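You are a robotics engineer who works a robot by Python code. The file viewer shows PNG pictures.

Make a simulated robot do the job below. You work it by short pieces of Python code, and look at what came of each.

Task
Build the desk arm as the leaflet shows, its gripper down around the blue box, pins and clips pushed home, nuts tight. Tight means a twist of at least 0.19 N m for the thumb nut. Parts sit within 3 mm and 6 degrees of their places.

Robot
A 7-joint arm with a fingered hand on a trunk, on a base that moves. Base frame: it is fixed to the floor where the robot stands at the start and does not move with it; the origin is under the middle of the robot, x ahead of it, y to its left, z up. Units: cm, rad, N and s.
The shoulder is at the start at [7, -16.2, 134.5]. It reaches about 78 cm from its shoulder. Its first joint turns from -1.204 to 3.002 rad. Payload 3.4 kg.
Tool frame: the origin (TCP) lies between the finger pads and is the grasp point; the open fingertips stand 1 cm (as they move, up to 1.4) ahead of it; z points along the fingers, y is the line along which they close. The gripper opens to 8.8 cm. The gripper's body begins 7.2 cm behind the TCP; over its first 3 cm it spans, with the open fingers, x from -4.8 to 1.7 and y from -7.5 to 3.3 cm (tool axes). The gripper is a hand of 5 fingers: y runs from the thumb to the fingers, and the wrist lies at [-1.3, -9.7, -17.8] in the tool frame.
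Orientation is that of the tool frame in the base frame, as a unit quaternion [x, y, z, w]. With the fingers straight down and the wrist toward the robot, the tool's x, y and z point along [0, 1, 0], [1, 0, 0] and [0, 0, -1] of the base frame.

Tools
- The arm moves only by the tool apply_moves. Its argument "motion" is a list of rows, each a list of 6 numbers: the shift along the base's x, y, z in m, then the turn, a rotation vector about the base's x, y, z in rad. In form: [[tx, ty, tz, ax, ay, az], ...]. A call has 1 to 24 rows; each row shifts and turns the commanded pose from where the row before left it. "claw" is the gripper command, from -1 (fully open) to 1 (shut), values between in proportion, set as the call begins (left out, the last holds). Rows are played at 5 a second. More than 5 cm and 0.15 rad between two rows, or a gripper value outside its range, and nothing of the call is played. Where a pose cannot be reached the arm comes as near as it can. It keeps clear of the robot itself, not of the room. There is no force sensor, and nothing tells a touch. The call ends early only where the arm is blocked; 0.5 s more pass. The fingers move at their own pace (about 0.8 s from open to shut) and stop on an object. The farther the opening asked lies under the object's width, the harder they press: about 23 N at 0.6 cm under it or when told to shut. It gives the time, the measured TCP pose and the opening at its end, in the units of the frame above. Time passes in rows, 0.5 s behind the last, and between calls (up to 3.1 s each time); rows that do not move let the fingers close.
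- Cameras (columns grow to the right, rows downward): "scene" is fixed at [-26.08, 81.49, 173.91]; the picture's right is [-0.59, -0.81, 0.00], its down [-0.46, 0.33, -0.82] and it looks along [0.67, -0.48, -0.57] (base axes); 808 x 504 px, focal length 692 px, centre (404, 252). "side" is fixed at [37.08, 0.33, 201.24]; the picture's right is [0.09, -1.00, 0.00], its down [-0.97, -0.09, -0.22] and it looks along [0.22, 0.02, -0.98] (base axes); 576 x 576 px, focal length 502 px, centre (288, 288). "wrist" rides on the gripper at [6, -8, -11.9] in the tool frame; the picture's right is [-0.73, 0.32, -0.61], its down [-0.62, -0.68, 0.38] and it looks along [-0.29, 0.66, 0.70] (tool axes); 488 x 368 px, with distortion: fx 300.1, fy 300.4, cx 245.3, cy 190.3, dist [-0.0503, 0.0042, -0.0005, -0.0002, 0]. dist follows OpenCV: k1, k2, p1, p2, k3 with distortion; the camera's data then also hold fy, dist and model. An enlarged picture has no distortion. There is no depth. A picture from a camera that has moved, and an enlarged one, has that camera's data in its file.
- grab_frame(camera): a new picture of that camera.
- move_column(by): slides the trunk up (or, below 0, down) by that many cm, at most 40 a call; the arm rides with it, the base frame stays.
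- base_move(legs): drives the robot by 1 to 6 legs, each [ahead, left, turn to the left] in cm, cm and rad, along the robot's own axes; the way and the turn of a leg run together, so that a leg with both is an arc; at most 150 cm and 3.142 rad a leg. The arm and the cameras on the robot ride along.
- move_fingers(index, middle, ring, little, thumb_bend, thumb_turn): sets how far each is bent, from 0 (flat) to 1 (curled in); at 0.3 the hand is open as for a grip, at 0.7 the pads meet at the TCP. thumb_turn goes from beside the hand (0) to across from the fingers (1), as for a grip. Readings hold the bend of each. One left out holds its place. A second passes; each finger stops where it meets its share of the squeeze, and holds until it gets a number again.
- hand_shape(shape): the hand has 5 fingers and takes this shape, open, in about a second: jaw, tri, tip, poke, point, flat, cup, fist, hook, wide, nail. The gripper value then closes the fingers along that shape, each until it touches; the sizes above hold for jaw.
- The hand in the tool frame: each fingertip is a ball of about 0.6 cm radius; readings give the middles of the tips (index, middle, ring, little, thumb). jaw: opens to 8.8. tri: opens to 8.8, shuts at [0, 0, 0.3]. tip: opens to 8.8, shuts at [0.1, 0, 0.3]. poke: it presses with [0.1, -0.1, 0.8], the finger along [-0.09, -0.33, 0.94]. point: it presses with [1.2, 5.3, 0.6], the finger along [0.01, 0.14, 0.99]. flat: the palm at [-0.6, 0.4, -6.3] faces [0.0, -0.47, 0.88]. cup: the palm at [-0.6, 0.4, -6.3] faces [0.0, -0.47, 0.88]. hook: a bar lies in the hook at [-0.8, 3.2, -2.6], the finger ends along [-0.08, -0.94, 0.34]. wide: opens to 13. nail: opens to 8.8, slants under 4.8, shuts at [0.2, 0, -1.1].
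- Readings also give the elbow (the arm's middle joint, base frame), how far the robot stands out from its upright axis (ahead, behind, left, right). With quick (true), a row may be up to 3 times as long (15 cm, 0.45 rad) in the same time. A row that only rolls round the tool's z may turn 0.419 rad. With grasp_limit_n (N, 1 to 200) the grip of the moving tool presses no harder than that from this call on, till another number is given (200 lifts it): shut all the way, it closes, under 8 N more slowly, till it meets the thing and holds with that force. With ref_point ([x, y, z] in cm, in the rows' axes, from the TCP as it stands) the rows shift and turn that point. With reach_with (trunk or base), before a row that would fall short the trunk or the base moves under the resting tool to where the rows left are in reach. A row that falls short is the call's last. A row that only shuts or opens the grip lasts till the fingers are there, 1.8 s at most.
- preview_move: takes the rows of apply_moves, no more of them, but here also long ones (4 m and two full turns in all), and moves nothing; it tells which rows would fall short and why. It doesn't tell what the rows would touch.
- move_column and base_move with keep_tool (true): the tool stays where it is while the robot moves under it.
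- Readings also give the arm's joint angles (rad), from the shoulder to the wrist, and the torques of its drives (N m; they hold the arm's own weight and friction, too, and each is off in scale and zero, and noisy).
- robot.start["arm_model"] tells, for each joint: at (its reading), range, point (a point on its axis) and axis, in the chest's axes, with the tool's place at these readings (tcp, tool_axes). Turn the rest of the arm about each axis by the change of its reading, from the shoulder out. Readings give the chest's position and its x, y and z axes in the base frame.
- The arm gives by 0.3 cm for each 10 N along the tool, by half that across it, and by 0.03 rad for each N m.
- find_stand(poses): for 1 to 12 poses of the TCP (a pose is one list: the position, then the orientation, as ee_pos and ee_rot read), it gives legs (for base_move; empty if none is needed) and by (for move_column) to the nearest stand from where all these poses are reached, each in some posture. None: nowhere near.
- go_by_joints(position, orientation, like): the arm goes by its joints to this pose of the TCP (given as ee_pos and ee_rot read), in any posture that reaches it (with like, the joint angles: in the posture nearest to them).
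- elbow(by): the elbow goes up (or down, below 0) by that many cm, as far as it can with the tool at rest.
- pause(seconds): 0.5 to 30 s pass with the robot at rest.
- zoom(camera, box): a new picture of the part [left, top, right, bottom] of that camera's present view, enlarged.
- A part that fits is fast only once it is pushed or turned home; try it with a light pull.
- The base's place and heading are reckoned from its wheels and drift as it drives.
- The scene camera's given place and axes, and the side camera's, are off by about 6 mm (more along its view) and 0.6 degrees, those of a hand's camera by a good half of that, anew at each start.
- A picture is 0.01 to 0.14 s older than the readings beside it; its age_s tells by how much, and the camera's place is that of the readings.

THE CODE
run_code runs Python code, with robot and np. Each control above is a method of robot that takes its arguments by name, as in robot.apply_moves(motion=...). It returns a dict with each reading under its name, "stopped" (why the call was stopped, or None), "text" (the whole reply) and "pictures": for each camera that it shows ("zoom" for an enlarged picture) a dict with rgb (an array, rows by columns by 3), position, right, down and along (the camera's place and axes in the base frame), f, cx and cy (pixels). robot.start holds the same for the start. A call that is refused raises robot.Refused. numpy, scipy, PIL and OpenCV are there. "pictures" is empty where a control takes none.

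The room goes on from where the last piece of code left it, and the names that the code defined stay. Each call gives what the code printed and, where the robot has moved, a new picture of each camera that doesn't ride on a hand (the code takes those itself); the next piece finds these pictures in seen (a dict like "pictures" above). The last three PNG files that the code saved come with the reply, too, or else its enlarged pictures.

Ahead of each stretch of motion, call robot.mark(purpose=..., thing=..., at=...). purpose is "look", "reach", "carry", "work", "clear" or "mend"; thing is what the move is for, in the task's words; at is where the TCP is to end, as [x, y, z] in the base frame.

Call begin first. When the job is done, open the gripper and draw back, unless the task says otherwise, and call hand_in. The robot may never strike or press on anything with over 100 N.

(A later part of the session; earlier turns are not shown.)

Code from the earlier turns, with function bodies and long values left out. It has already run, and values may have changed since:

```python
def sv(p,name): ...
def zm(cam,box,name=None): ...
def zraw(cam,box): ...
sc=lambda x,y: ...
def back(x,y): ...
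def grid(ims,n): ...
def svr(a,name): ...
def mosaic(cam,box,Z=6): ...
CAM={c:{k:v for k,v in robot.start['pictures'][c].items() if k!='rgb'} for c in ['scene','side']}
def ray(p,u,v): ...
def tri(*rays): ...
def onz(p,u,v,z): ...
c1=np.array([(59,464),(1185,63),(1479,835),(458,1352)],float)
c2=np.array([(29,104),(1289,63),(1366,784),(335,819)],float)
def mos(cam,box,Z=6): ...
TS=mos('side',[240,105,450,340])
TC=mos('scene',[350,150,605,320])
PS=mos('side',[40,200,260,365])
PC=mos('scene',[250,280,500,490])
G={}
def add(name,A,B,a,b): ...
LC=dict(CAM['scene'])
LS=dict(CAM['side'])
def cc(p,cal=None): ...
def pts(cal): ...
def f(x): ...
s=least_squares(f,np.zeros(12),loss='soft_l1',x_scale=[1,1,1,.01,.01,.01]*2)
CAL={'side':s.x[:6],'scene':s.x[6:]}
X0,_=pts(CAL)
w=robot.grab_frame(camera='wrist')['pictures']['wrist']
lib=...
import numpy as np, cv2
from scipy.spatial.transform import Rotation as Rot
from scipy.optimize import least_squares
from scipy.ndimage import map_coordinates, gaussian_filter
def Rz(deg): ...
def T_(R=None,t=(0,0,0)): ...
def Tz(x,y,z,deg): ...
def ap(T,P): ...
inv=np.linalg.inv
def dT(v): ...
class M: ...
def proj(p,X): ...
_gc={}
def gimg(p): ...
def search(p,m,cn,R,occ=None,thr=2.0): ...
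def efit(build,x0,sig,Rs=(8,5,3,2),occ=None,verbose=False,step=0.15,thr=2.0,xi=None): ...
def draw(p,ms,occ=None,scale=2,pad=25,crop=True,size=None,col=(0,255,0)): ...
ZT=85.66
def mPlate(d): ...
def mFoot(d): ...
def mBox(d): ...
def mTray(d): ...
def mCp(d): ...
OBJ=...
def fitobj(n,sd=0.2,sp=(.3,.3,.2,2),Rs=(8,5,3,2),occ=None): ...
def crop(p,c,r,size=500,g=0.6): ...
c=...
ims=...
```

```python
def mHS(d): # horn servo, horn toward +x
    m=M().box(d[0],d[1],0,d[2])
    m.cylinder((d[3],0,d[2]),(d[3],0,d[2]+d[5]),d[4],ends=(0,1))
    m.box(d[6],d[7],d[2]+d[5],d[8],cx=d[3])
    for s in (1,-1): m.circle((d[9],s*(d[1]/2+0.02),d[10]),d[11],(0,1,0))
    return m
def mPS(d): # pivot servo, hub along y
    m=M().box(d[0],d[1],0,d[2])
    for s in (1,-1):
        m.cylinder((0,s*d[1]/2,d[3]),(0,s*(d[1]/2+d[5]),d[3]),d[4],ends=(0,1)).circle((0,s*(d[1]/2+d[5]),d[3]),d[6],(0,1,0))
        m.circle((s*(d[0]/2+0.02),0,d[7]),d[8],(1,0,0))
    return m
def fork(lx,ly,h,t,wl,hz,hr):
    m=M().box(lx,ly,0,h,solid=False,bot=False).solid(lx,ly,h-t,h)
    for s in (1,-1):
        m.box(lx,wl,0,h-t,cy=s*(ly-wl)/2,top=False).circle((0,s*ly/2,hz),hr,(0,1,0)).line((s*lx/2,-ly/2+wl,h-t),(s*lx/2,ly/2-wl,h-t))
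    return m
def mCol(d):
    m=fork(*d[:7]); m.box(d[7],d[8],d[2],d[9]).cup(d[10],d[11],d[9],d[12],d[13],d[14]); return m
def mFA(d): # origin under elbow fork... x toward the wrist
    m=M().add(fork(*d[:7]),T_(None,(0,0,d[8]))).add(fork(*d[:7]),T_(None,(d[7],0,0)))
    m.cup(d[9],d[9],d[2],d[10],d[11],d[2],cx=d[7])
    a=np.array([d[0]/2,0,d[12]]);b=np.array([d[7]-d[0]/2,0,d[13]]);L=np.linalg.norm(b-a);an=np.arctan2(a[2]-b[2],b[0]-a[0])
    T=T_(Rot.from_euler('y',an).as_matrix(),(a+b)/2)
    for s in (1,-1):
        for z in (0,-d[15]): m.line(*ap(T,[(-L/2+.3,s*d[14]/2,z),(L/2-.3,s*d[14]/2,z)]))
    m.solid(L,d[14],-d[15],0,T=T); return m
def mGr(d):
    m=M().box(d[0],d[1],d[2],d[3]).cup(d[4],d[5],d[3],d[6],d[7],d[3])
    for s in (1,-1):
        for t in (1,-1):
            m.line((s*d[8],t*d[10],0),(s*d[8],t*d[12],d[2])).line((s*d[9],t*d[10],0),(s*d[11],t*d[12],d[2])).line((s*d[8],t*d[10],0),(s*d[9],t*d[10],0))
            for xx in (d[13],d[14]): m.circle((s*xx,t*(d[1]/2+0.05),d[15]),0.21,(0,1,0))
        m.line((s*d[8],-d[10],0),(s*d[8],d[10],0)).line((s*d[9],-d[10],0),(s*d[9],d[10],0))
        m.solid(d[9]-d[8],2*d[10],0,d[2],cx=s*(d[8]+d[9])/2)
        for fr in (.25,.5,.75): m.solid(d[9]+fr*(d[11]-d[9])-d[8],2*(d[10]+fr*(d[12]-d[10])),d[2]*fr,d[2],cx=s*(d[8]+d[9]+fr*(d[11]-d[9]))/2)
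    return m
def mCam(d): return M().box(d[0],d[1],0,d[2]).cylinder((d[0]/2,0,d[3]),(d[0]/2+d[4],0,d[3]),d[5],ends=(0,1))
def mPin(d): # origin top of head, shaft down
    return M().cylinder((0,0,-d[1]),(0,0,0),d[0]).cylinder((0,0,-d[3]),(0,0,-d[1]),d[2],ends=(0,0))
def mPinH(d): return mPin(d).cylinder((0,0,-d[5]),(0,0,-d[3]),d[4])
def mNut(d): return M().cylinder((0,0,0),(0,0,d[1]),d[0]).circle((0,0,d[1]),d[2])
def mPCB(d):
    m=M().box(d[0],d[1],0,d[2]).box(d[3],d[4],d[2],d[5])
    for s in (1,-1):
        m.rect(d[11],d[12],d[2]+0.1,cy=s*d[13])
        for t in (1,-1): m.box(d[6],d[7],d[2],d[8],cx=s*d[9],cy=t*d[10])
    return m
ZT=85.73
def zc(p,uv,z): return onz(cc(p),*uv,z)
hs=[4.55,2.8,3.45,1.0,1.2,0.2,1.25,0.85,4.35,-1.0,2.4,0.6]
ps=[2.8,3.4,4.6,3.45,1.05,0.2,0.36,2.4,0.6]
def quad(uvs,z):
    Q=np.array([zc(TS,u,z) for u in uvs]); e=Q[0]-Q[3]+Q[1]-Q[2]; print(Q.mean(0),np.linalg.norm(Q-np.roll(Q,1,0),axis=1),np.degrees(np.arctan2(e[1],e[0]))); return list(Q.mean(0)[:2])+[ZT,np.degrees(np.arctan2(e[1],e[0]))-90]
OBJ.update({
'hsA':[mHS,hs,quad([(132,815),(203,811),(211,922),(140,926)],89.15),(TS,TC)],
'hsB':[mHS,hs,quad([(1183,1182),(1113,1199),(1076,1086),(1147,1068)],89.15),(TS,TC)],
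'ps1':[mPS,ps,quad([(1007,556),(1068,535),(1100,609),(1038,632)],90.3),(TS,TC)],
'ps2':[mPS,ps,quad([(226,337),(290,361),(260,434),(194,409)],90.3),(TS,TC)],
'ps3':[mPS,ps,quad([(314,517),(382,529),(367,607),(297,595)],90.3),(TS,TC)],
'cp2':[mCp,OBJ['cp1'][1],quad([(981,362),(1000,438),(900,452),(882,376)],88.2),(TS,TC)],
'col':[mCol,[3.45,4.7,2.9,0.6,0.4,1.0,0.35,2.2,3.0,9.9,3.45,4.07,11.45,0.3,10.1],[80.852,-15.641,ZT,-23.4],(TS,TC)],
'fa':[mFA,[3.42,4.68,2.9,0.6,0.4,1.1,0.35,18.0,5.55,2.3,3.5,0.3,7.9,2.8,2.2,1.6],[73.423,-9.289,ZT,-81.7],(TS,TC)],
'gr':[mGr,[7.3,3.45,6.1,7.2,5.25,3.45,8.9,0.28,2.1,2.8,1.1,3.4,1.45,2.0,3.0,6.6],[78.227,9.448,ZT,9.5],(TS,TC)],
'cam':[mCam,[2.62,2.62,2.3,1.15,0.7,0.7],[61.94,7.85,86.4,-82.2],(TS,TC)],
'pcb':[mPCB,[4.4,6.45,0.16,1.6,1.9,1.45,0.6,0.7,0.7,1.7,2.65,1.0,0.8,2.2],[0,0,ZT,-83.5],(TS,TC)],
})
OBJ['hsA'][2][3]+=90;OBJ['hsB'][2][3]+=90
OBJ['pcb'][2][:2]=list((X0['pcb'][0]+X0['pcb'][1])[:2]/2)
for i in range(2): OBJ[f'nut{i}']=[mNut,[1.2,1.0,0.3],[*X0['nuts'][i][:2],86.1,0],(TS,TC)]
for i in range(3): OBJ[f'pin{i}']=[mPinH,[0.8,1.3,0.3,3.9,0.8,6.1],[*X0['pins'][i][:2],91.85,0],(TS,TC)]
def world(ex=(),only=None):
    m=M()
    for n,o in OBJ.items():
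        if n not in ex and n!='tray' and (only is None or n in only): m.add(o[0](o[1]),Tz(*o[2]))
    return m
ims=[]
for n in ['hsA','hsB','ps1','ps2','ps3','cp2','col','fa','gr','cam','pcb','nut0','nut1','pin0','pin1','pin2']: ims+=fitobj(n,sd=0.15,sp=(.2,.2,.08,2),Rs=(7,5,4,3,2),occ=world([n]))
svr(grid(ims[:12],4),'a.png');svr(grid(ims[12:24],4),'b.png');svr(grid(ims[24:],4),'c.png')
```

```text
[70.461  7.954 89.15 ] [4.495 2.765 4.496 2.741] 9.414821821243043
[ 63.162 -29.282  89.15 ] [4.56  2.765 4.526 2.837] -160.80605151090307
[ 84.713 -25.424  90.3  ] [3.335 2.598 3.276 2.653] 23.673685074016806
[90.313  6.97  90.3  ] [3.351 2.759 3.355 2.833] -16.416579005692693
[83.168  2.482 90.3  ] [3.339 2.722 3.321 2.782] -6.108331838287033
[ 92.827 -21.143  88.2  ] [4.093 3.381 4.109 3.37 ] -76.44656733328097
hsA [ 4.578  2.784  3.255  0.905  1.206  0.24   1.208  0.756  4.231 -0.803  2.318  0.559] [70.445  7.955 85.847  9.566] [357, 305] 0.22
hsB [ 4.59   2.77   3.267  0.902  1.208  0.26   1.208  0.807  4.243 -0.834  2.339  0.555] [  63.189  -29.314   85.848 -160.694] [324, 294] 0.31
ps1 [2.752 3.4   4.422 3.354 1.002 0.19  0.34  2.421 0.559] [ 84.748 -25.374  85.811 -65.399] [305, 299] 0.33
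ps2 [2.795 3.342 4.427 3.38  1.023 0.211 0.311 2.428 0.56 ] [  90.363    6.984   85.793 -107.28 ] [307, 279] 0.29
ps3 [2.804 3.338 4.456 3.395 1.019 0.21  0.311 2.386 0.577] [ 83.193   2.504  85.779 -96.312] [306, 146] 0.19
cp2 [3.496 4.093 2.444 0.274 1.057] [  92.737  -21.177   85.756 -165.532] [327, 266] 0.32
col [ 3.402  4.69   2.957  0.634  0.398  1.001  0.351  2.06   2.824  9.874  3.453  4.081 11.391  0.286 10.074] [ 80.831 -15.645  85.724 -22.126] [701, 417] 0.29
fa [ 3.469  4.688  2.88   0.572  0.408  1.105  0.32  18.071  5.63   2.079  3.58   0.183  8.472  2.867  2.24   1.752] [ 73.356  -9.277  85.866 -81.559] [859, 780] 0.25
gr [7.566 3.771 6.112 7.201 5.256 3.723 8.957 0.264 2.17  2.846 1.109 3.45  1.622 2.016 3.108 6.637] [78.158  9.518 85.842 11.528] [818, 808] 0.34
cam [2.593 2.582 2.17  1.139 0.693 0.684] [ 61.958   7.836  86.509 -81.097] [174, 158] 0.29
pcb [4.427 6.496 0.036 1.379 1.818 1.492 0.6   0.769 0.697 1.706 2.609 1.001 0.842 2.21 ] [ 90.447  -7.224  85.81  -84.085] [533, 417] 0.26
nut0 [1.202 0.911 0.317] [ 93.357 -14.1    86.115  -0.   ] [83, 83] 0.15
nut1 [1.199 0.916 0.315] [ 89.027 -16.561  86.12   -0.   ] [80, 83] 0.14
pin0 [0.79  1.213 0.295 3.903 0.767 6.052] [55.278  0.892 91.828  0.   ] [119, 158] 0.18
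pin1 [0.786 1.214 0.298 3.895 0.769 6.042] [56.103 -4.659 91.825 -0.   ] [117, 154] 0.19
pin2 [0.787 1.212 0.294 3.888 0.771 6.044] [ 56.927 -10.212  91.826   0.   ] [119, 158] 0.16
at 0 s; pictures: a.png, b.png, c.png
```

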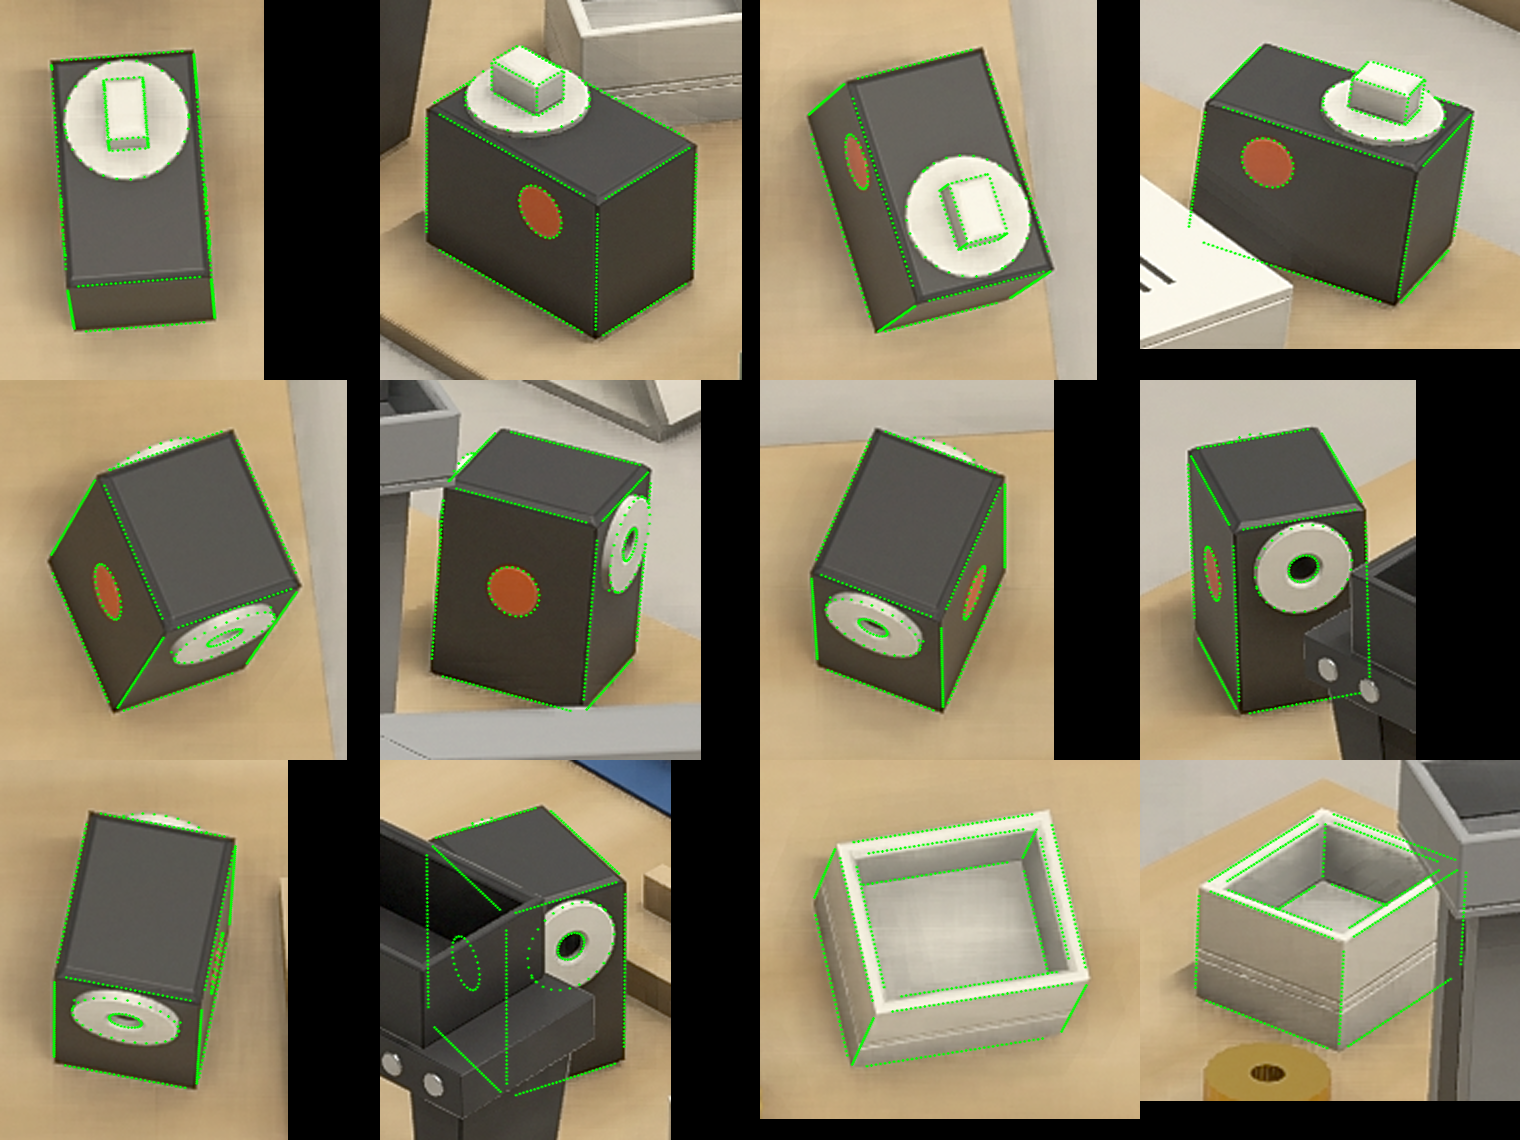

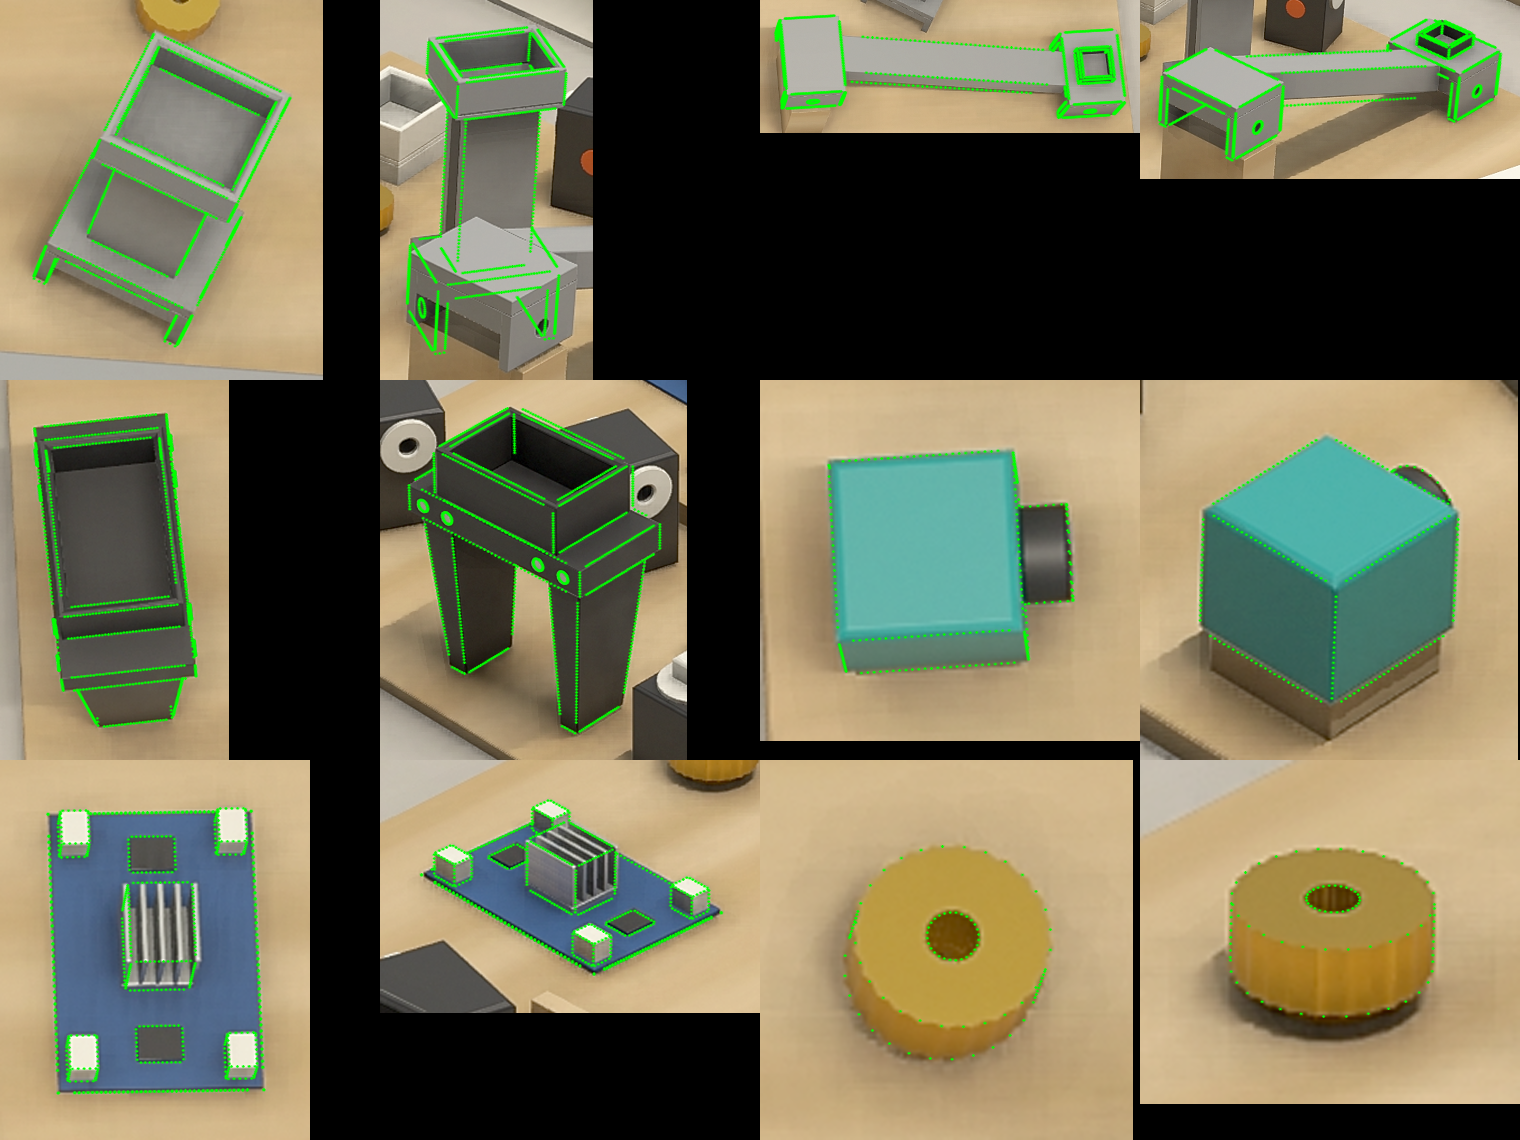

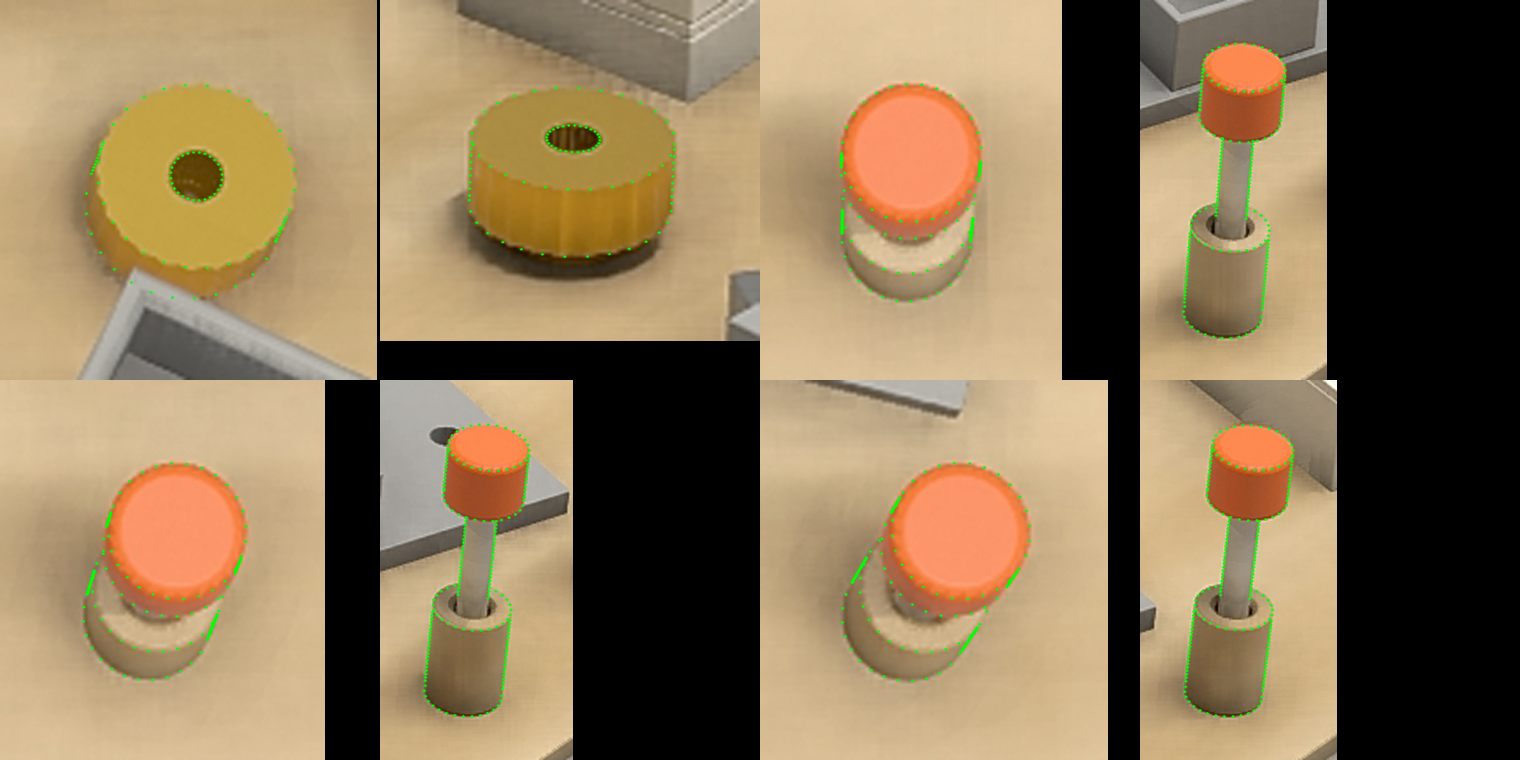

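```python
kin=r'''
AM=robot.start['arm_model']
Q0=np.array(AM['at']);QR=np.array(AM['range']);PT=np.array(AM['point']);AX=np.array(AM['axis']);AX/=np.linalg.norm(AX,axis=1)[:,None]
_u,_,_v=np.linalg.svd(np.array(AM['tool_axes']).T);TT0=T_(_u@_v,AM['tcp'])
def _rot(a,t):
    K=np.array([[0,-a[2],a[1]],[a[2],0,-a[0]],[-a[1],a[0],0]]);return np.eye(3)+np.sin(t)*K+(1-np.cos(t))*K@K
def fk(q,full=False):
    R=np.eye(3);t=np.zeros(3);P=[];A=[]
    for i in range(7):
        P.append(R@PT[i]+t);A.append(R@AX[i]);r=_rot(AX[i],q[i]-Q0[i]);t=R@(PT[i]-r@PT[i])+t;R=R@r
    T=T_(R,t)@TT0
    return (T,np.array(P),np.array(A)) if full else T
def ik(T,q,it=60,qref=None,wn=0.3):
    q=np.array(q,float)
    for k in range(it):
        F,P,A=fk(q,True);e=np.r_[(T[:3,3]-F[:3,3])/30,Rot.from_matrix(T[:3,:3]@F[:3,:3].T).as_rotvec()]
        J=np.vstack([np.cross(A,F[:3,3]-P).T/30,A.T]);Ji=J.T@inv(J@J.T+1e-4*np.eye(6))
        mid=QR.mean(1);hw=(QR[:,1]-QR[:,0])/2;g=-((q-mid)/hw)**5*wn if qref is None else (qref-q)*wn
        dq=Ji@e+((np.eye(7)-Ji@J)@g if k<it-12 else 0);n=np.abs(dq).max();q=np.clip(q+dq*min(1,0.4/(n+1e-9)),QR[:,0],QR[:,1])
        if n<1e-4: break
    F=fk(q);return q,np.linalg.norm(T[:3,3]-F[:3,3])+30*np.linalg.norm(Rot.from_matrix(T[:3,:3]@F[:3,:3].T).as_rotvec())
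RD=np.array([[0,1,0],[1,0,0],[0,0,-1.]])
def Rdown(psi,lean=0,roll=0): # lean: fingers swing toward tool y (about tool x); roll about tool y
    return Rz(psi)@RD@Rot.from_euler('x',-lean,degrees=True).as_matrix()@Rot.from_euler('y',roll,degrees=True).as_matrix()
def poseT(r): return T_(Rot.from_quat(r['ee_rot']).as_matrix(),r['ee_pos'])
def chestT(r): return T_(np.array(r['chest axes']).T,r['chest position'])
'''
open('kin.py','w').write(kin);exec(kin)
r0=robot.start
print(chestT(r0)@fk(r0['joint angles']),poseT(r0))
print(Rdown(0,20))
def po(n): return OBJ[n][2]
TPl=Tz(*po('plate'))
def pl(X,Y,Z): return ap(TPl,(X,Y,Z))
A0=po('plate')[3]
def P_(n,h,psi,lean=0): return T_(Rdown(psi,lean),(*po(n)[:2],ZT+h))
poses={
'foot':P_('foot',1.6,-9.3),'pcb':P_('pcb',1,5.9),'pcb96':P_('pcb',1,95.9),'nut0':P_('nut0',1,0),'nut1':P_('nut1',1,0),'cover':P_('cover',1.6,-6.5),'hsA':P_('hsA',3,9.6),'hsB':P_('hsB',3,19.3),
'cp1':P_('cp1',2,-25),'cp2':P_('cp2',2,14.5),'ps1':P_('ps1',3.5,24.6),'ps2':P_('ps2',3.5,-17),'ps2b':P_('ps2',3.5,72.7),'ps3b':P_('ps3',3.5,83.7),'ps1b':P_('ps1',3.5,114.6),'col':P_('col',11,-22),'colup':P_('col',18,-22),'box':P_('box',2.5,-36),'boxl':P_('box',2.5,-36,25),'gr':P_('gr',8.5,11.5),'cam':P_('cam',2,9),'pin0':P_('pin0',6,0),
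'L75':T_(Rdown(A0+180),pl(-8.1,0,2)),'L75h':T_(Rdown(A0+180),pl(-9,0,25)),'L-15':T_(Rdown(A0+90),pl(-9,0,9)),'L-15h':T_(Rdown(A0+90),pl(-9,0,25)),'M-15':T_(Rdown(A0+90),pl(0,0,1)),'M75':T_(Rdown(A0+180),pl(0,0,1)),
'R75':T_(Rdown(A0+180),pl(8.1,0,3)),'R-15':T_(Rdown(A0+90),pl(9,0,16))}
def edge(x,y): return -((x-41.0)*np.cos(np.radians(8.35))+(y-56.84)*np.sin(np.radians(8.35)))
def stand(y,hd,z,d=29.5):
    x=41+(56.84-y)*np.tan(np.radians(8.35))-d/np.cos(np.radians(8.35)); return Tz(x,y,z,hd)
seeds=[Q0,np.array([1.3,0.6,-1.0,1.0,1.0,-0.3,0.3]),np.array([1.2,0.3,0,1.2,-1,0.8,1.0]),np.array([1.3,1.0,-1.4,1.0,-1.5,0.6,2.5])]
def best(T,C):
    b=(-1,None)
    for s_ in seeds:
        q,e=ik(inv(C)@T,s_,40)
        if e<0.2:
            m=np.minimum(q-QR[:,0],QR[:,1]-q).min()
            if m>b[0]: b=(m,q)
    return b
import time;t=time.time()
for y,hd in [(10,8),(10,35),(5,55),(18,35),(15,55),(25,35)]:
    C=stand(y,hd,118); o={n:best(T,C)[0] for n,T in poses.items()}
    print(y,hd,ap(C,PT[1]),'fail',[n for n in o if o[n]<0],'tight',[n for n in o if 0<=o[n]<0.15])
print(time.time()-t)
```

```text
[[ -0.002   1.      0.001  33.221]
 [  1.      0.002  -0.002 -38.067]
 [ -0.002   0.001  -1.    112.176]
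 [  0.      0.      0.      1.   ]] [[  0.      1.      0.     33.12 ]
 [  1.      0.      0.003 -38.37 ]
 [  0.003   0.     -1.    111.97 ]
 [  0.      0.      0.      1.   ]]
[[ 0.     0.94   0.342]
 [ 1.     0.     0.   ]
 [ 0.     0.342 -0.94 ]]
10 8 [ 27.246  -4.715 118.04 ] fail ['pcb96', 'nut0', 'cp2', 'ps2b', 'ps1b', 'box', 'boxl', 'pin0', 'L-15', 'L-15h'] tight ['foot', 'cp1', 'ps3b', 'cam', 'M-15']
10 35 [ 32.925   1.06  118.04 ] fail ['pcb96', 'cp1', 'cp2', 'ps1b', 'box', 'boxl', 'pin0'] tight ['foot', 'cam', 'L-15', 'L-15h', 'M-15', 'R-15']
5 55 [ 35.82    1.684 118.04 ] fail ['foot', 'pcb96', 'ps1b', 'box', 'boxl', 'cam', 'pin0'] tight ['cover', 'cp1', 'L-15', 'L-15h', 'M-15', 'R-15']
18 35 [ 31.751   9.06  118.04 ] fail ['pcb96', 'nut0', 'cp2', 'ps1', 'ps2b', 'ps1b', 'box', 'boxl', 'pin0'] tight ['cam', 'L-15', 'L-15h', 'M-15', 'R-15']
15 55 [ 34.352  11.684 118.04 ] fail ['pcb96', 'nut0', 'cp2', 'ps1', 'ps1b', 'box', 'boxl', 'cam', 'pin0', 'M-15', 'R-15'] tight ['cover', 'hsB', 'ps2b', 'L-15', 'L-15h', 'R75']
25 35 [ 30.723  16.06  118.04 ] fail ['pcb', 'pcb96', 'nut0', 'nut1', 'cp2', 'ps1', 'ps2b', 'ps3b', 'ps1b', 'box', 'boxl', 'M-15', 'R-15'] tight ['pin0', 'L-15', 'L-15h']
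14.879906177520752
at 0 s; pictures: none, as the robot has not moved
```

```python
kin2=r'''
SH=PT[1].copy();WR=PT[5].copy();WRT=ap(inv(TT0),WR)
def rots(a,t):
    K=np.array([[0,-a[2],a[1]],[a[2],0,-a[0]],[-a[1],a[0],0]]);t=np.asarray(t)[...,None,None];return np.eye(3)+np.sin(t)*K+(1-np.cos(t))*(K@K)
def ang1(a,p,q):
    p=p-a*(p@a)[...,None];q=q-a*(q@a)[...,None];return np.arctan2(np.cross(p,q)@a,(p*q).sum(-1))
def eul(R,a,b,c,sg):
    v=R@c;ab=a@b;al=(ab*(b@c)-v@a)/(ab*ab-1);be=(ab*(v@a)-b@c)/(ab*ab-1);n=np.cross(a,b);g=np.sqrt(np.maximum(1-al**2-be**2-2*al*be*ab,0)/(n@n))*sg
    z=al[:,None]*a+be[:,None]*b+g[:,None]*n;t2=ang1(b,np.tile(c,(len(z),1)),z);t1=ang1(a,z,v)
    R3=np.swapaxes(rots(a,t1)@rots(b,t2),1,2)@R;u=np.cross(c,[.3,.5,.8]);return np.stack([t1,t2,ang1(c,np.tile(u,(len(z),1)),R3@u)],1)
_q4=np.linspace(0.4,QR[3,1],300);_w4=PT[3]+rots(AX[3],_q4-Q0[3])@(WR-PT[3]);_d4=np.linalg.norm(_w4-SH,axis=1)
def ikall(T,n=72):
    W=ap(T,WRT);d=np.linalg.norm(W-SH)
    if d>_d4.max() or d<_d4.min(): return np.zeros((0,7)),np.zeros((0,3))
    q4=np.interp(-d,-_d4,_q4);R4=_rot(AX[3],q4-Q0[3]);w=PT[3]+R4@(WR-PT[3])-SH;u=(W-SH)/d;w/=np.linalg.norm(w);ax=np.cross(w,u)
    R0=_rot(ax/np.linalg.norm(ax),np.arccos(np.clip(w@u,-1,1)));RS=rots(u,np.linspace(0,2*np.pi,n,endpoint=False))@R0
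    RW=np.swapaxes(RS@R4,1,2)@T[:3,:3]@TT0[:3,:3].T;E=SH+RS@(PT[3]-SH);Q=[];EE=[]
    for s1 in (1,-1):
        A=eul(RS,*AX[:3],s1)
        for s2 in (1,-1): Q.append(np.c_[A,np.full(n,q4-Q0[3]),eul(RW,*AX[4:],s2)]+Q0);EE.append(E)
    Q=np.vstack(Q);mid=QR.mean(1);Q=(Q-mid+np.pi)%(2*np.pi)-np.pi+mid
    return Q,np.vstack(EE)
def marg(Q): return np.minimum(Q-QR[:,0],QR[:,1]-Q).min(-1)
def bestq(T,C,zmin=104):
    Q,E=ikall(inv(C)@T)
    if len(Q)==0: return -1,None,None
    Ew=ap(C,E);m=np.where((Ew[:,2]>zmin)&((E[:,1]<-22)|(E[:,0]>24)),marg(Q),-1);i=m.argmax();return m[i],Q[i],Ew[i]
'''
open('kin2.py','w').write(kin2);exec(kin2)
Q,E=ikall(fk(Q0));print(max(np.abs(fk(q)-fk(Q0)).max() for q in Q),_d4.max(),_d4.min(),WRT)
poses['ps1c']=P_('ps1',3.5,-65.4);poses['box54']=P_('box',2.5,54);poses['fa']=T_(Rdown(8.4),(74.7,-18.2,91));poses['faP']=T_(Rdown(A0+90),pl(0,0,20));poses['pcb-84']=P_('pcb',1,-84)
names=list(poses)
for z in (112,122):
  for hd in (8,25,45):
    print('z',z,'hd',hd)
    ys=np.arange(-25,56,5)
    print('        '+' '.join(f'{y:3d}' for y in ys))
    for n in names:
        print(f'{n:8s}'+' '.join((lambda m:'  .' if m<0 else f'{int(m*10):3d}')(bestq(poses[n],stand(y,hd,z))[0]) for y in ys))
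```

```text
6     .   .   .   .   .   .   .   .   .   .   .   .   .   .   .   .   .
nut0      .   .   .   .   .   .   .   .   .   .   .   .   .   .   .   .   .
nut1      4   5   6   6   7   7   7   4   .   .   .   .   .   .   .   .   .
cover     0   0   0   1   2   2   3   4   6   6  10  10   8   .   .   .   .
hsA       .   1   2   3   3   3   3   4   4   5   6   7   7   8   8   8   6
hsB       1   1   1   2   3   5   6   8   7   8   6   .   .   .   .   .   .
cp1       .   0   1   2   2   2   2   2   2   3   4   5   6   6   7   6   .
cp2       5   6   6   5   3   .   .   .   .   .   .   .   .   .   .   .   .
ps1       6   7   7   8   8   8   7   .   .   .   .   .   .   .   .   .   .
ps2       .   .   .   .   .   .   .   .   4   .   .   .   .   .   .   .   .
ps2b      .   .   .   .   .   .   .   .   .   .   .   .   .   .   .   .   .
ps3b      .   .   .   .   .   .   .   .   .   .   .   .   .   .   .   .   .
ps1b      .   .   .   .   .   .   .   .   .   .   .   .   .   .   .   .   .
col       2   2   2   2   3   3   4   4   5   5   6   6   .   .   .   .   .
colup     2   2   2   2   2   3   3   3   4   4   5   5   .   .   .   .   .
box       .   .   .   .   .   .   .   .   .   .   .   .   .   .   .   .   .
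boxl      .   .   .   .   .   .   .   .   .   .   .   .   .   .   .   .   .
gr        .   .   2   3   4   4   4   5   5   6   6   7   7   7   7   4   .
cam       .   0   1   2   2   2   2   2   2   3   3   4   5   6   8  10   8
pin0      .   0   0   1   1   0   0   .   .   0   1   2   3   5   7   8   8
L75       .   .   .   .   .   .   0   2   4   6   7   7   7   8   7   7   7
L75h      .   .   .   .   .   .   0   2   4   5   6   6   6   5   5   4   3
L-15      .   .   .   .   .   .   .   .   0   1   2   2   2   2   2   2   2
L-15h     .   .   .   .   .   .   .   .   0   1   2   3   2   2   2   2   2
M-15      .   .   .   .   .   .   .   0   1   1   1   1   1   1   2   2   3
M75       .   .   .   .   .   2   3   5   6   7   7   7   7   7   7   7   6
R75       .   .   .   1   3   5   6   6   6   5   5   5   6   7   7   6   5
R-15      .   .   .   .   .   0   1   2   2   2   1   1   1   1   1   2   3
ps1c      1   1   1   2   2   2   3   4   .   .   .   .   .   .   .   .   .
box54     .   .   .   .   .   .   .   .   .   .   .   .   .   .   .   .   .
fa        3   3   4   4   5   6   6   7   8   8   8   5   .   .   .   .   .
faP       .   .   .   .   .   .   .   0   2   3   2   2   2   2   2   2   3
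pcb-84    .   .   .   .   .   .   .   .   .   .   .   .   .   .   .   .   .
z 122 hd 25
        -25 -20 -15 -10  -5   0   5  10  15  20  25  30  35  40  45  50  55
foot      1   1   0   0   .   .   0   1   2   3   4   6   7   7   8   8   .
pcb       5   6   6   6   7   7   8   8   7   .   .   .   .   .   .   .   .
pcb96     .   .   .   .   .   .   .   .   .   .   .   .   .   .   .   .   .
nut0      6   6   6   7   7   8   6   .   .   .   .   .   .   .   .   .   .
nut1      5   5   5   6   6   7   8   8   5   .   .   .   .   .   .   .   .
cover     .   .   .   0   1   2   3   4   6   6   7   8   7   .   .   .   .
hsA       2   3   3   2   2   2   3   3   4   4   5   6   7   9   9   7   6
hsB       0   0   1   1   3   4   6   6   7   7   3   .   .   .   .   .   .
cp1       1   1   1   1   1   1   1   2   2   3   4   5   6   8   9   8   .
cp2       7   7   7   8   8   6   .   .   .   .   .   .   .   .   .   .   .
ps1       6   7   7   8   8   8   8   5   .   .   .   .   .   .   .   .   .
ps2       .   .   .   .   4   4   4   5   5   6   6   6   .   .   .   .   .
ps2b      .   .   .   .   .   .   .   .   .   .   .   .   .   .   .   .   .
ps3b      .   6   6   6   6   6   5   4   3   .   .   .   .   .   .   .   .
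ps1b      1   0   .   .   .   .   .   .   .   .   .   .   .   .   .   .   .
col       1   1   1   1   2   3   3   4   5   5   6   7   .   .   .   .   .
colup     1   1   1   2   3   4   4   5   6   6   7   5   .   .   .   .   .
box       .   .   .   .   .   .   .   .   .   .   .   .   .   .   .   .   .
boxl      .   .   .   .   .   .   .   .   .   .   .   .   .   .   .   .   .
gr        2   4   4   3   4   3   4   4   5   5   6   7   7   7   8   6   .
cam       1   2   2   1   1   0   1   1   1   1   2   3   4   6   7   7   8
pin0      1   1   1   0   .   .   .   .   .   .   0   2   3   5   5   5   7
L75       .   .   .   .   .   3   5   6   7   7   7   6   6   6   7   7   7
L75h      .   .   .   .   0   3   5   6   6   6   5   5   5   4   5   5   5
L-15      .   .   .   .   .   .   0   1   1   2   1   1   1   1   1   2   3
L-15h     .   .   .   .   .   .   .   1   1   1   1   1   1   1   2   2   2
M-15      .   .   .   .   .   0   1   1   1   1   0   0   0   0   1   2   4
M75       .   .   .   2   4   6   7   7   6   6   5   5   5   6   7   7   7
R75       .   1   3   5   6   6   5   4   4   3   3   4   4   5   7   7   6
R-15      .   .   .   0   1   2   2   1   1   0   0   .   .   .   0   1   3
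ps1c      1   1   1   2   3   4   5   6   6   .   .   .   .   .   .   .   .
box54     .   .   .   .   .   .   .   .   .   .   .   .   .   .   .   .   .
fa        2   2   3   4   4   5   6   7   8   8   7   6   .   .   .   .   .
faP       .   .   .   .   .   0   2   2   2   1   1   0   1   0   1   1   2
pcb-84    .   .   .   .   .   .   .   .   .   .   .   .   .   .   .   .   .
z 122 hd 45
        -25 -20 -15 -10  -5   0   5  10  15  20  25  30  35  40  45  50  55
foot      0   0   .   .   0   0   0   1   2   3   4   6   6   6   5   3   .
pcb       5   5   5   6   7   8   9   9   8   5   .   .   .   .   .   .   .
pcb96     .   .   .   .   .   .   .   .   .   .   .   .   .   .   .   .   .
nut0      5   5   6   7   8   9   8   6   .   .   .   .   .   .   .   .   .
nut1      4   5   6   7   8   9   7   9   6   .   .   .   .   .   .   .   .
cover     .   .   .   0   1   2   3   5   6   5   5   3   .   .   .   .   .
hsA       2   2   1   1   1   2   2   3   3   4   5   6   6   6   7   6   .
hsB       .   .   0   2   3   5   5   4   2   2   .   .   .   .   .   .   .
cp1       1   1   0   1   0   1   2   3   5   5   6   7   7   7   8   5   .
cp2       7   7   8   9  10   8   4   .   .   .   .   .   .   .   .   .   .
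ps1       7   7   8   8   7   8   8   5   .   .   .   .   .   .   .   .   .
ps2       .   3   3   3   3   4   4   5   6   6   7   8   5   .   .   .   .
ps2b      .   .   5   6   6   6   5   4   .   .   .   .   .   .   .   .   .
ps3b      7   7   7   7   7   6   6   5   3   1   .   .   .   .   .   .   .
ps1b      3   2   0   .   .   .   .   .   .   .   .   .   .   .   .   .   .
col       1   2   3   4   5   5   6   6   6   6   6   6   .   .   .   .   .
colup     1   2   3   4   4   5   6   6   7   6   6   6   .   .   .   .   .
box       .   .   .   .   .   .   .   .   .   .   .   .   .   .   .   .   .
boxl      .   .   .   .   .   .   .   .   .   .   .   .   .   .   .   .   .
gr        3   3   3   2   2   3   3   5   5   6   7   6   6   6   7   5   .
cam       1   1   0   0   .   .   0   0   0   1   2   3   5   6   6   5   3
pin0      1   0   0   .   .   .   .   .   .   .   1   2   4   4   3   2   2
L75       .   .   .   4   6   7   7   7   6   5   5   5   5   5   6   7   7
L75h      .   .   .   4   5   5   5   5   5   4   4   3   3   4   4   4   3
L-15      .   .   .   .   .   1   1   1   1   0   0   1   2   1   1   1   2
L-15h     .   .   .   .   .   0   0   1   0   0   0   0   1   1   1   1   1
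M-15      .   .   .   1   1   1   1   0   0   .   .   0   1   1   2   2   4
M75       .   3   5   7   7   7   6   5   4   4   3   4   4   5   6   6   7
R75       5   6   6   6   5   4   3   2   2   2   2   3   4   5   5   6   5
R-15      .   0   1   1   1   1   0   0   .   .   .   .   .   .   0   2   3
ps1c      2   3   4   5   6   6   6   6   6   .   .   .   .   .   .   .   .
box54     .   .   .   .   .   .   .   .   .   .   .   .   .   .   .   .   .
fa        1   2   2   3   3   5   5   5   6   6   6   .   .   .   .   .   .
faP       .   .   .   0   0   1   1   0   0   0   0   .   .   .   0   0   2
pcb-84    .   .   .   .   3   3   3   3   .   .   .   .   .   .   .   .   .
at 0 s; pictures: none, as the robot has not moved
```

```python
need=['foot','pcb','nut0','nut1','cover','hsA','hsB','cp1','cp2','ps2b','ps3b','ps1c','col','colup','gr','L75','L75h','M75','R75','M-15']
out=[]
for z in (114,118,122,126):
  for hd in (25,32,40,48,56):
    for y in (-3,0,3,6,9):
      for d in (29,31):
        C=stand(y,hd,z,d);ms=np.array([bestq(poses[n],C,108)[0] for n in need]);out.append((np.minimum(ms,0.35).sum(),z,hd,y,d,{n:round(m,2) for n,m in zip(need,ms) if m<0.25}))
out.sort(key=lambda o:-o[0])
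for o in out[:10]: print(o)
for C in [stand(3,40,120,29.5),stand(20,30,122,29.5),stand(35,30,125,29.5)]:
  print(C[:3,3])
  for Y in (5.2,-5.2):
    print(Y,[(p,round(bestq(T_(Rdown(p),pl(-8.1,Y,1.5)),C,108)[0],1)) for p in range(-90,200,20)])
```

```text
(np.float64(6.3530543766145104), 122, 56, 0, 31, {'foot': np.float64(0.06), 'M-15': np.float64(0.11)})
(np.float64(6.3224284024508), 126, 56, -3, 31, {'foot': np.float64(0.16), 'M-15': np.float64(0.14)})
(np.float64(6.31694970999202), 122, 48, 3, 31, {'foot': np.float64(0.09), 'cp1': np.float64(0.25), 'M-15': np.float64(0.12)})
(np.float64(6.31608338173548), 126, 40, 3, 29, {'foot': np.float64(0.13), 'cp1': np.float64(0.16), 'M-15': np.float64(0.15)})
(np.float64(6.280709641342806), 126, 48, 3, 29, {'foot': np.float64(0.11), 'cp1': np.float64(0.22), 'M-15': np.float64(0.13)})
(np.float64(6.250976299215198), 126, 48, 0, 29, {'foot': np.float64(0.14), 'hsA': np.float64(0.23), 'cp1': np.float64(0.18), 'M-15': np.float64(0.14)})
(np.float64(6.249991481256835), 122, 48, 6, 29, {'foot': np.float64(0.06), 'M-15': np.float64(0.09)})
(np.float64(6.248193607491563), 126, 56, 3, 29, {'foot': np.float64(0.14), 'hsB': np.float64(0.16), 'M-15': np.float64(0.09)})
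(np.float64(6.247273572561264), 122, 40, 6, 29, {'foot': np.float64(0.07), 'cp1': np.float64(0.18), 'M-15': np.float64(0.13)})
(np.float64(6.191053787244602), 126, 56, 0, 29, {'foot': np.float64(0.1), 'hsA': np.float64(0.24), 'M-15': np.float64(0.11)})
[ 19.086   3.    120.   ]
5.2 [(-90, -1), (-70, -1), (-50, -1), (-30, np.float64(0.1)), (-10, np.float64(0.2)), (10, np.float64(0.3)), (30, np.float64(0.4)), (50, np.float64(0.6)), (70, np.float64(0.8)), (90, np.float64(0.8)), (110, np.float64(0.6)), (130, -1), (150, -1), (170, -1), (190, -1)]
-5.2 [(-90, -1), (-70, -1), (-50, -1), (-30, np.float64(0.1)), (-10, np.float64(0.2)), (10, np.float64(0.3)), (30, np.float64(0.3)), (50, np.float64(0.5)), (70, np.float64(0.6)), (90, np.float64(0.8)), (110, np.float64(0.8)), (130, np.float64(0.6)), (150, np.float64(0.3)), (170, -1), (190, -1)]
[ 16.591  20.    122.   ]
5.2 [(-90, np.float64(-0.0)), (-70, np.float64(-0.0)), (-50, np.float64(0.1)), (-30, np.float64(0.2)), (-10, np.float64(0.2)), (10, np.float64(0.3)), (30, np.float64(0.5)), (50, np.float64(0.7)), (70, np.float64(0.8)), (90, np.float64(0.8)), (110, np.float64(0.7)), (130, np.float64(0.4)), (150, np.float64(0.1)), (170, -1), (190, -1)]
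-5.2 [(-90, np.float64(-0.0)), (-70, np.float64(0.0)), (-50, np.float64(0.1)), (-30, np.float64(0.1)), (-10, np.float64(0.2)), (10, np.float64(0.2)), (30, np.float64(0.3)), (50, np.float64(0.5)), (70, np.float64(0.6)), (90, np.float64(0.7)), (110, np.float64(0.7)), (130, np.float64(0.6)), (150, np.float64(0.4)), (170, np.float64(0.3)), (190, np.float64(0.1))]
[ 14.39  35.   125.  ]
5.2 [(-90, np.float64(0.0)), (-70, np.float64(0.1)), (-50, np.float64(0.1)), (-30, np.float64(0.1)), (-10, np.float64(0.2)), (10, np.float64(0.4)), (30, np.float64(0.6)), (50, np.float64(0.7)), (70, np.float64(0.9)), (90, np.float64(0.8)), (110, np.float64(0.6)), (130, np.float64(0.4)), (150, np.float64(0.1)), (170, np.float64(-0.0)), (190, np.float64(-0.1))]
-5.2 [(-90, np.float64(0.1)), (-70, np.float64(0.1)), (-50, np.float64(0.0)), (-30, np.float64(0.0)), (-10, np.float64(0.1)), (10, np.float64(0.1)), (30, np.float64(0.3)), (50, np.float64(0.4)), (70, np.float64(0.5)), (90, np.float64(0.6)), (110, np.float64(0.7)), (130, np.float64(0.6)), (150, np.float64(0.4)), (170, np.float64(0.3)), (190, np.float64(0.2))]
at 0 s; pictures: none, as the robot has not moved
```

```python
def rowsbetween(A,B):
    return list((B[:3,3]-A[:3,3])/100)+list(Rot.from_matrix(B[:3,:3]@A[:3,:3].T).as_rotvec())
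def up(T,h): return T_(None,(0,0,h))@T
def prev_at(C,seq,r=None):
    r=r or r0;K=chestT(r)@inv(C);cur=poseT(r);rows=[]
    for T in seq: rows.append(rowsbetween(cur,K@T));cur=K@T
    return robot.preview_move(motion=rows)
P=poses
for C in [stand(3,42,124,29.5)]:
    o=prev_at(C,[up(P['foot'],12),P['foot'],up(P['foot'],10),up(P['L75'],8),P['L75'],up(P['L75'],12),up(P['pcb'],12),P['pcb'],up(P['pcb'],12),up(P['M-15'],10),P['M-15']])
    print(o['text'])
    o=prev_at(C,[up(P['pcb'],12),P['pcb'],up(P['pcb'],12),up(P['M-15'],10),P['M-15'],up(P['M-15'],10),up(P['nut0'],12),P['nut0'],up(P['nut0'],12)])
    print(o['text'])
print(o.keys())
for n in ['foot','M-15','L75','pcb','cp1','L-15']: print(n,bestq(P[n],C,108))
```

```text
would fall short: row 1, 2, 3, 4 (row 1: joint 4 at its end (1 is at the shoulder); short by 3.4 cm and 0.454 rad; another posture of the arm reaches the last pose; with reach_with the robot looks for a place from which the rows are in reach)
fingertips at the last pose, as now bent (base frame): [[54.5, -10.7, 97.9], [53.3, -11.5, 97.8], [52.2, -12.3, 98.1], [51.0, -12.8, 99.7], [48.6, -2.7, 98.1]]
every row is in reach
fingertips at the last pose, as now bent (base frame): [[47.8, -65.4, 109.0], [46.9, -66.5, 108.9], [46.0, -67.5, 109.2], [44.9, -68.4, 110.8], [40.1, -59.2, 109.1]]
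dict_keys(['stopped', 'text', 'every row is in reach', 'fingertips at the last pose, as now bent (base frame)', 'pictures'])
foot (np.float64(0.11783610230226094), array([ 1.363, -0.237,  2.339,  2.395, -0.11 , -1.25 , -1.719]), array([ 53.304,  19.523, 115.779]))
M-15 (np.float64(0.13261237212774235), array([ 1.631,  0.089, -2.385,  1.517, -1.898,  1.281, -0.55 ]), array([ 58.511,  16.088, 123.837]))
L75 (np.float64(0.7484716381191978), array([ 1.331,  0.46 , -1.817,  1.383,  0.998, -0.622,  0.673]), array([ 63.199,   6.258, 116.525]))
pcb (np.float64(0.9106310765371846), array([ 1.018,  1.312, -1.595,  1.204,  1.007, -0.503,  0.992]), array([ 61.149, -19.662, 118.447]))
cp1 (np.float64(0.15790811190209686), array([ 1.653, -0.224,  2.408,  1.964, -0.278, -0.451, -1.503]), array([ 54.324,  20.142, 124.414]))
L-15 (np.float64(0.135631336063319), array([ 1.76 , -0.115, -2.43 ,  1.119,  1.602, -1.243,  2.221]), array([ 53.858,  20.249, 127.616]))
at 0 s; pictures: scene, side
```

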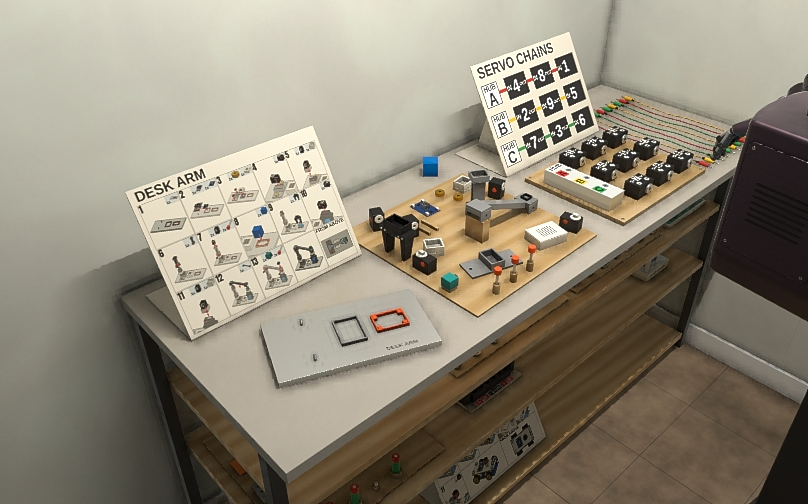

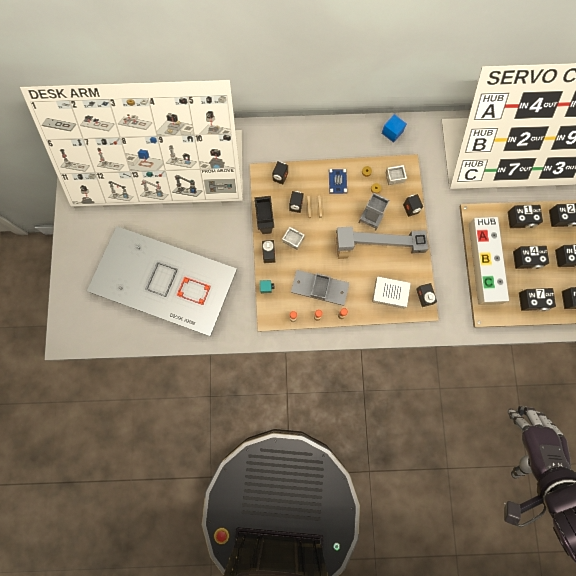

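```python
def bestq(T,C,zmin=108):
    Q,E=ikall(inv(C)@T)
    if len(Q)==0: return -1,None,None
    Ew=ap(C,E);m=np.where((Ew[:,2]>zmin)&((E[:,1]<-22)|(E[:,0]>24))&(Q[:,2]<0)&(Q[:,4]>-0.8),marg(Q),-1);i=m.argmax();return m[i],Q[i],Ew[i]
sts=[(3,42,124,29.5),(5,42,120,29.5),(8,35,120,29.5),(10,25,120,29.5),(15,25,122,29.5),(20,25,122,29.5),(25,20,122,29.5),(30,15,122,29.5),(35,10,122,29.5),(25,8,122,33),(35,8,122,36),(45,8,122,36)]
print('        '+' '.join(f'{s[0]:3d}/{s[1]:2d}' for s in sts))
for n in names: print(f'{n:8s}'+' '.join((lambda m:'     .' if m<0 else f'{m:6.2f}')(bestq(poses[n],stand(*s))[0]) for s in sts))
for z in (134.5,128,124,120): print(z,bestq(poses['foot'],Tz(0,0,z,0)))
```

```text
3/42   5/42   8/35  10/25  15/25  20/25  25/20  30/15  35/10  25/ 8  35/ 8  45/ 8
foot      0.05   0.02   0.07   0.14   0.25   0.34   0.48   0.63   0.82   0.65   0.88   0.83
pcb       0.91   0.85   0.86   0.82   0.73      .      .      .      .      .      .      .
pcb96        .      .      .      .      .      .      .      .      .      .      .      .
nut0      0.88   0.89   0.77   0.49      .      .      .      .      .      .      .      .
nut1      1.02   0.96   0.91   0.85   0.55      .      .      .      .      .      .      .
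cover     0.33   0.30   0.36   0.41   0.61   0.69   0.80   0.80   0.81   0.99      .      .
hsA       0.26   0.22   0.27   0.34   0.43   0.49   0.59   0.71   0.79   0.67   0.83   0.81
hsB       0.64   0.55   0.55   0.61   0.72   0.77   0.56      .      .      .      .      .
cp1       0.13   0.16   0.14   0.19   0.26   0.33   0.40   0.51   0.62   0.49   0.68      .
cp2       0.57   0.59      .      .      .      .      .      .      .      .      .      .
ps1       0.94   0.86   0.77   0.67      .      .      .      .      .      .      .      .
ps2       0.45   0.40   0.44   0.49   0.55   0.63   0.68      .      .      .      .      .
ps2b      0.52   0.53      .      .      .      .      .      .      .      .      .      .
ps3b      0.66   0.58   0.53   0.46   0.32      .      .      .      .      .      .      .
ps1b         .      .      .      .      .      .      .      .      .      .      .      .
col       0.64   0.60   0.64   0.54   0.53   0.58   0.65   0.69      .   0.65      .      .
colup     0.54   0.49   0.54   0.53   0.61   0.69   0.51   0.56      .   0.57      .      .
box          .      .      .      .      .      .      .      .      .      .      .      .
boxl         .      .      .      .      .      .      .      .      .      .      .      .
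gr        0.38   0.32   0.39   0.43   0.53   0.58   0.66   0.71   0.73   0.69   0.74      .
cam       0.02   0.00   0.06   0.12   0.17   0.20   0.29   0.40   0.54   0.50   0.81   0.91
pin0         .      .      .      .      .      .   0.07   0.21   0.37   0.23   0.59   0.96
L75       0.75   0.71   0.71   0.70   0.74   0.75   0.77   0.79   0.80   0.71   0.77   0.71
L75h      0.59   0.58   0.61   0.63   0.63   0.63   0.63   0.62   0.60   0.64   0.57   0.48
L-15      0.14   0.14   0.15   0.15   0.20   0.21   0.21   0.20   0.22   0.25   0.28   0.32
L-15h     0.08   0.08   0.12   0.11   0.19   0.20   0.24   0.24   0.27   0.25   0.29   0.26
M-15      0.13   0.13   0.14   0.18   0.15   0.11   0.13   0.11   0.15   0.21   0.28   0.36
M75       0.72   0.64   0.66   0.73   0.68   0.60   0.61   0.65   0.72   0.78   0.78   0.68
R75       0.45   0.34   0.36   0.44   0.41   0.38   0.43   0.50   0.60   0.71   0.75   0.60
R-15      0.09   0.09   0.14   0.18   0.16   0.10   0.07   0.07   0.10   0.20   0.22   0.25
ps1c      0.32   0.48   0.30   0.35   0.48      .      .      .      .      .      .      .
box54        .      .      .      .      .      .      .      .      .      .      .      .
fa        0.61   0.56   0.67   0.75   0.89   0.88   0.84   0.62      .   0.69      .      .
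faP       0.14   0.14   0.16   0.22   0.20   0.19   0.17   0.20   0.22   0.26   0.26   0.27
pcb-84       .   0.13      .      .      .      .      .      .      .      .      .      .
134.5 (np.float64(0.4753171778452617), array([ 1.012,  0.074, -1.591,  0.61 ,  0.583, -0.719,  1.226]), array([ 33.306, -15.325, 118.036]))
128 (np.float64(0.5767122015801451), array([ 1.294,  0.194, -1.989,  0.984,  0.82 , -0.811,  1.491]), array([ 36.367, -19.276, 118.512]))
124 (np.float64(0.5229617396045905), array([ 1.381,  0.248, -1.972,  1.121,  0.851, -0.891,  1.491]), array([ 36.876, -20.902, 117.192]))
120 (np.float64(0.49635472234088285), array([ 1.506,  0.27 , -2.035,  1.222,  0.942, -0.917,  1.513]), array([ 37.346, -21.645, 116.786]))
at 0 s; pictures: none, as the robot has not moved
```

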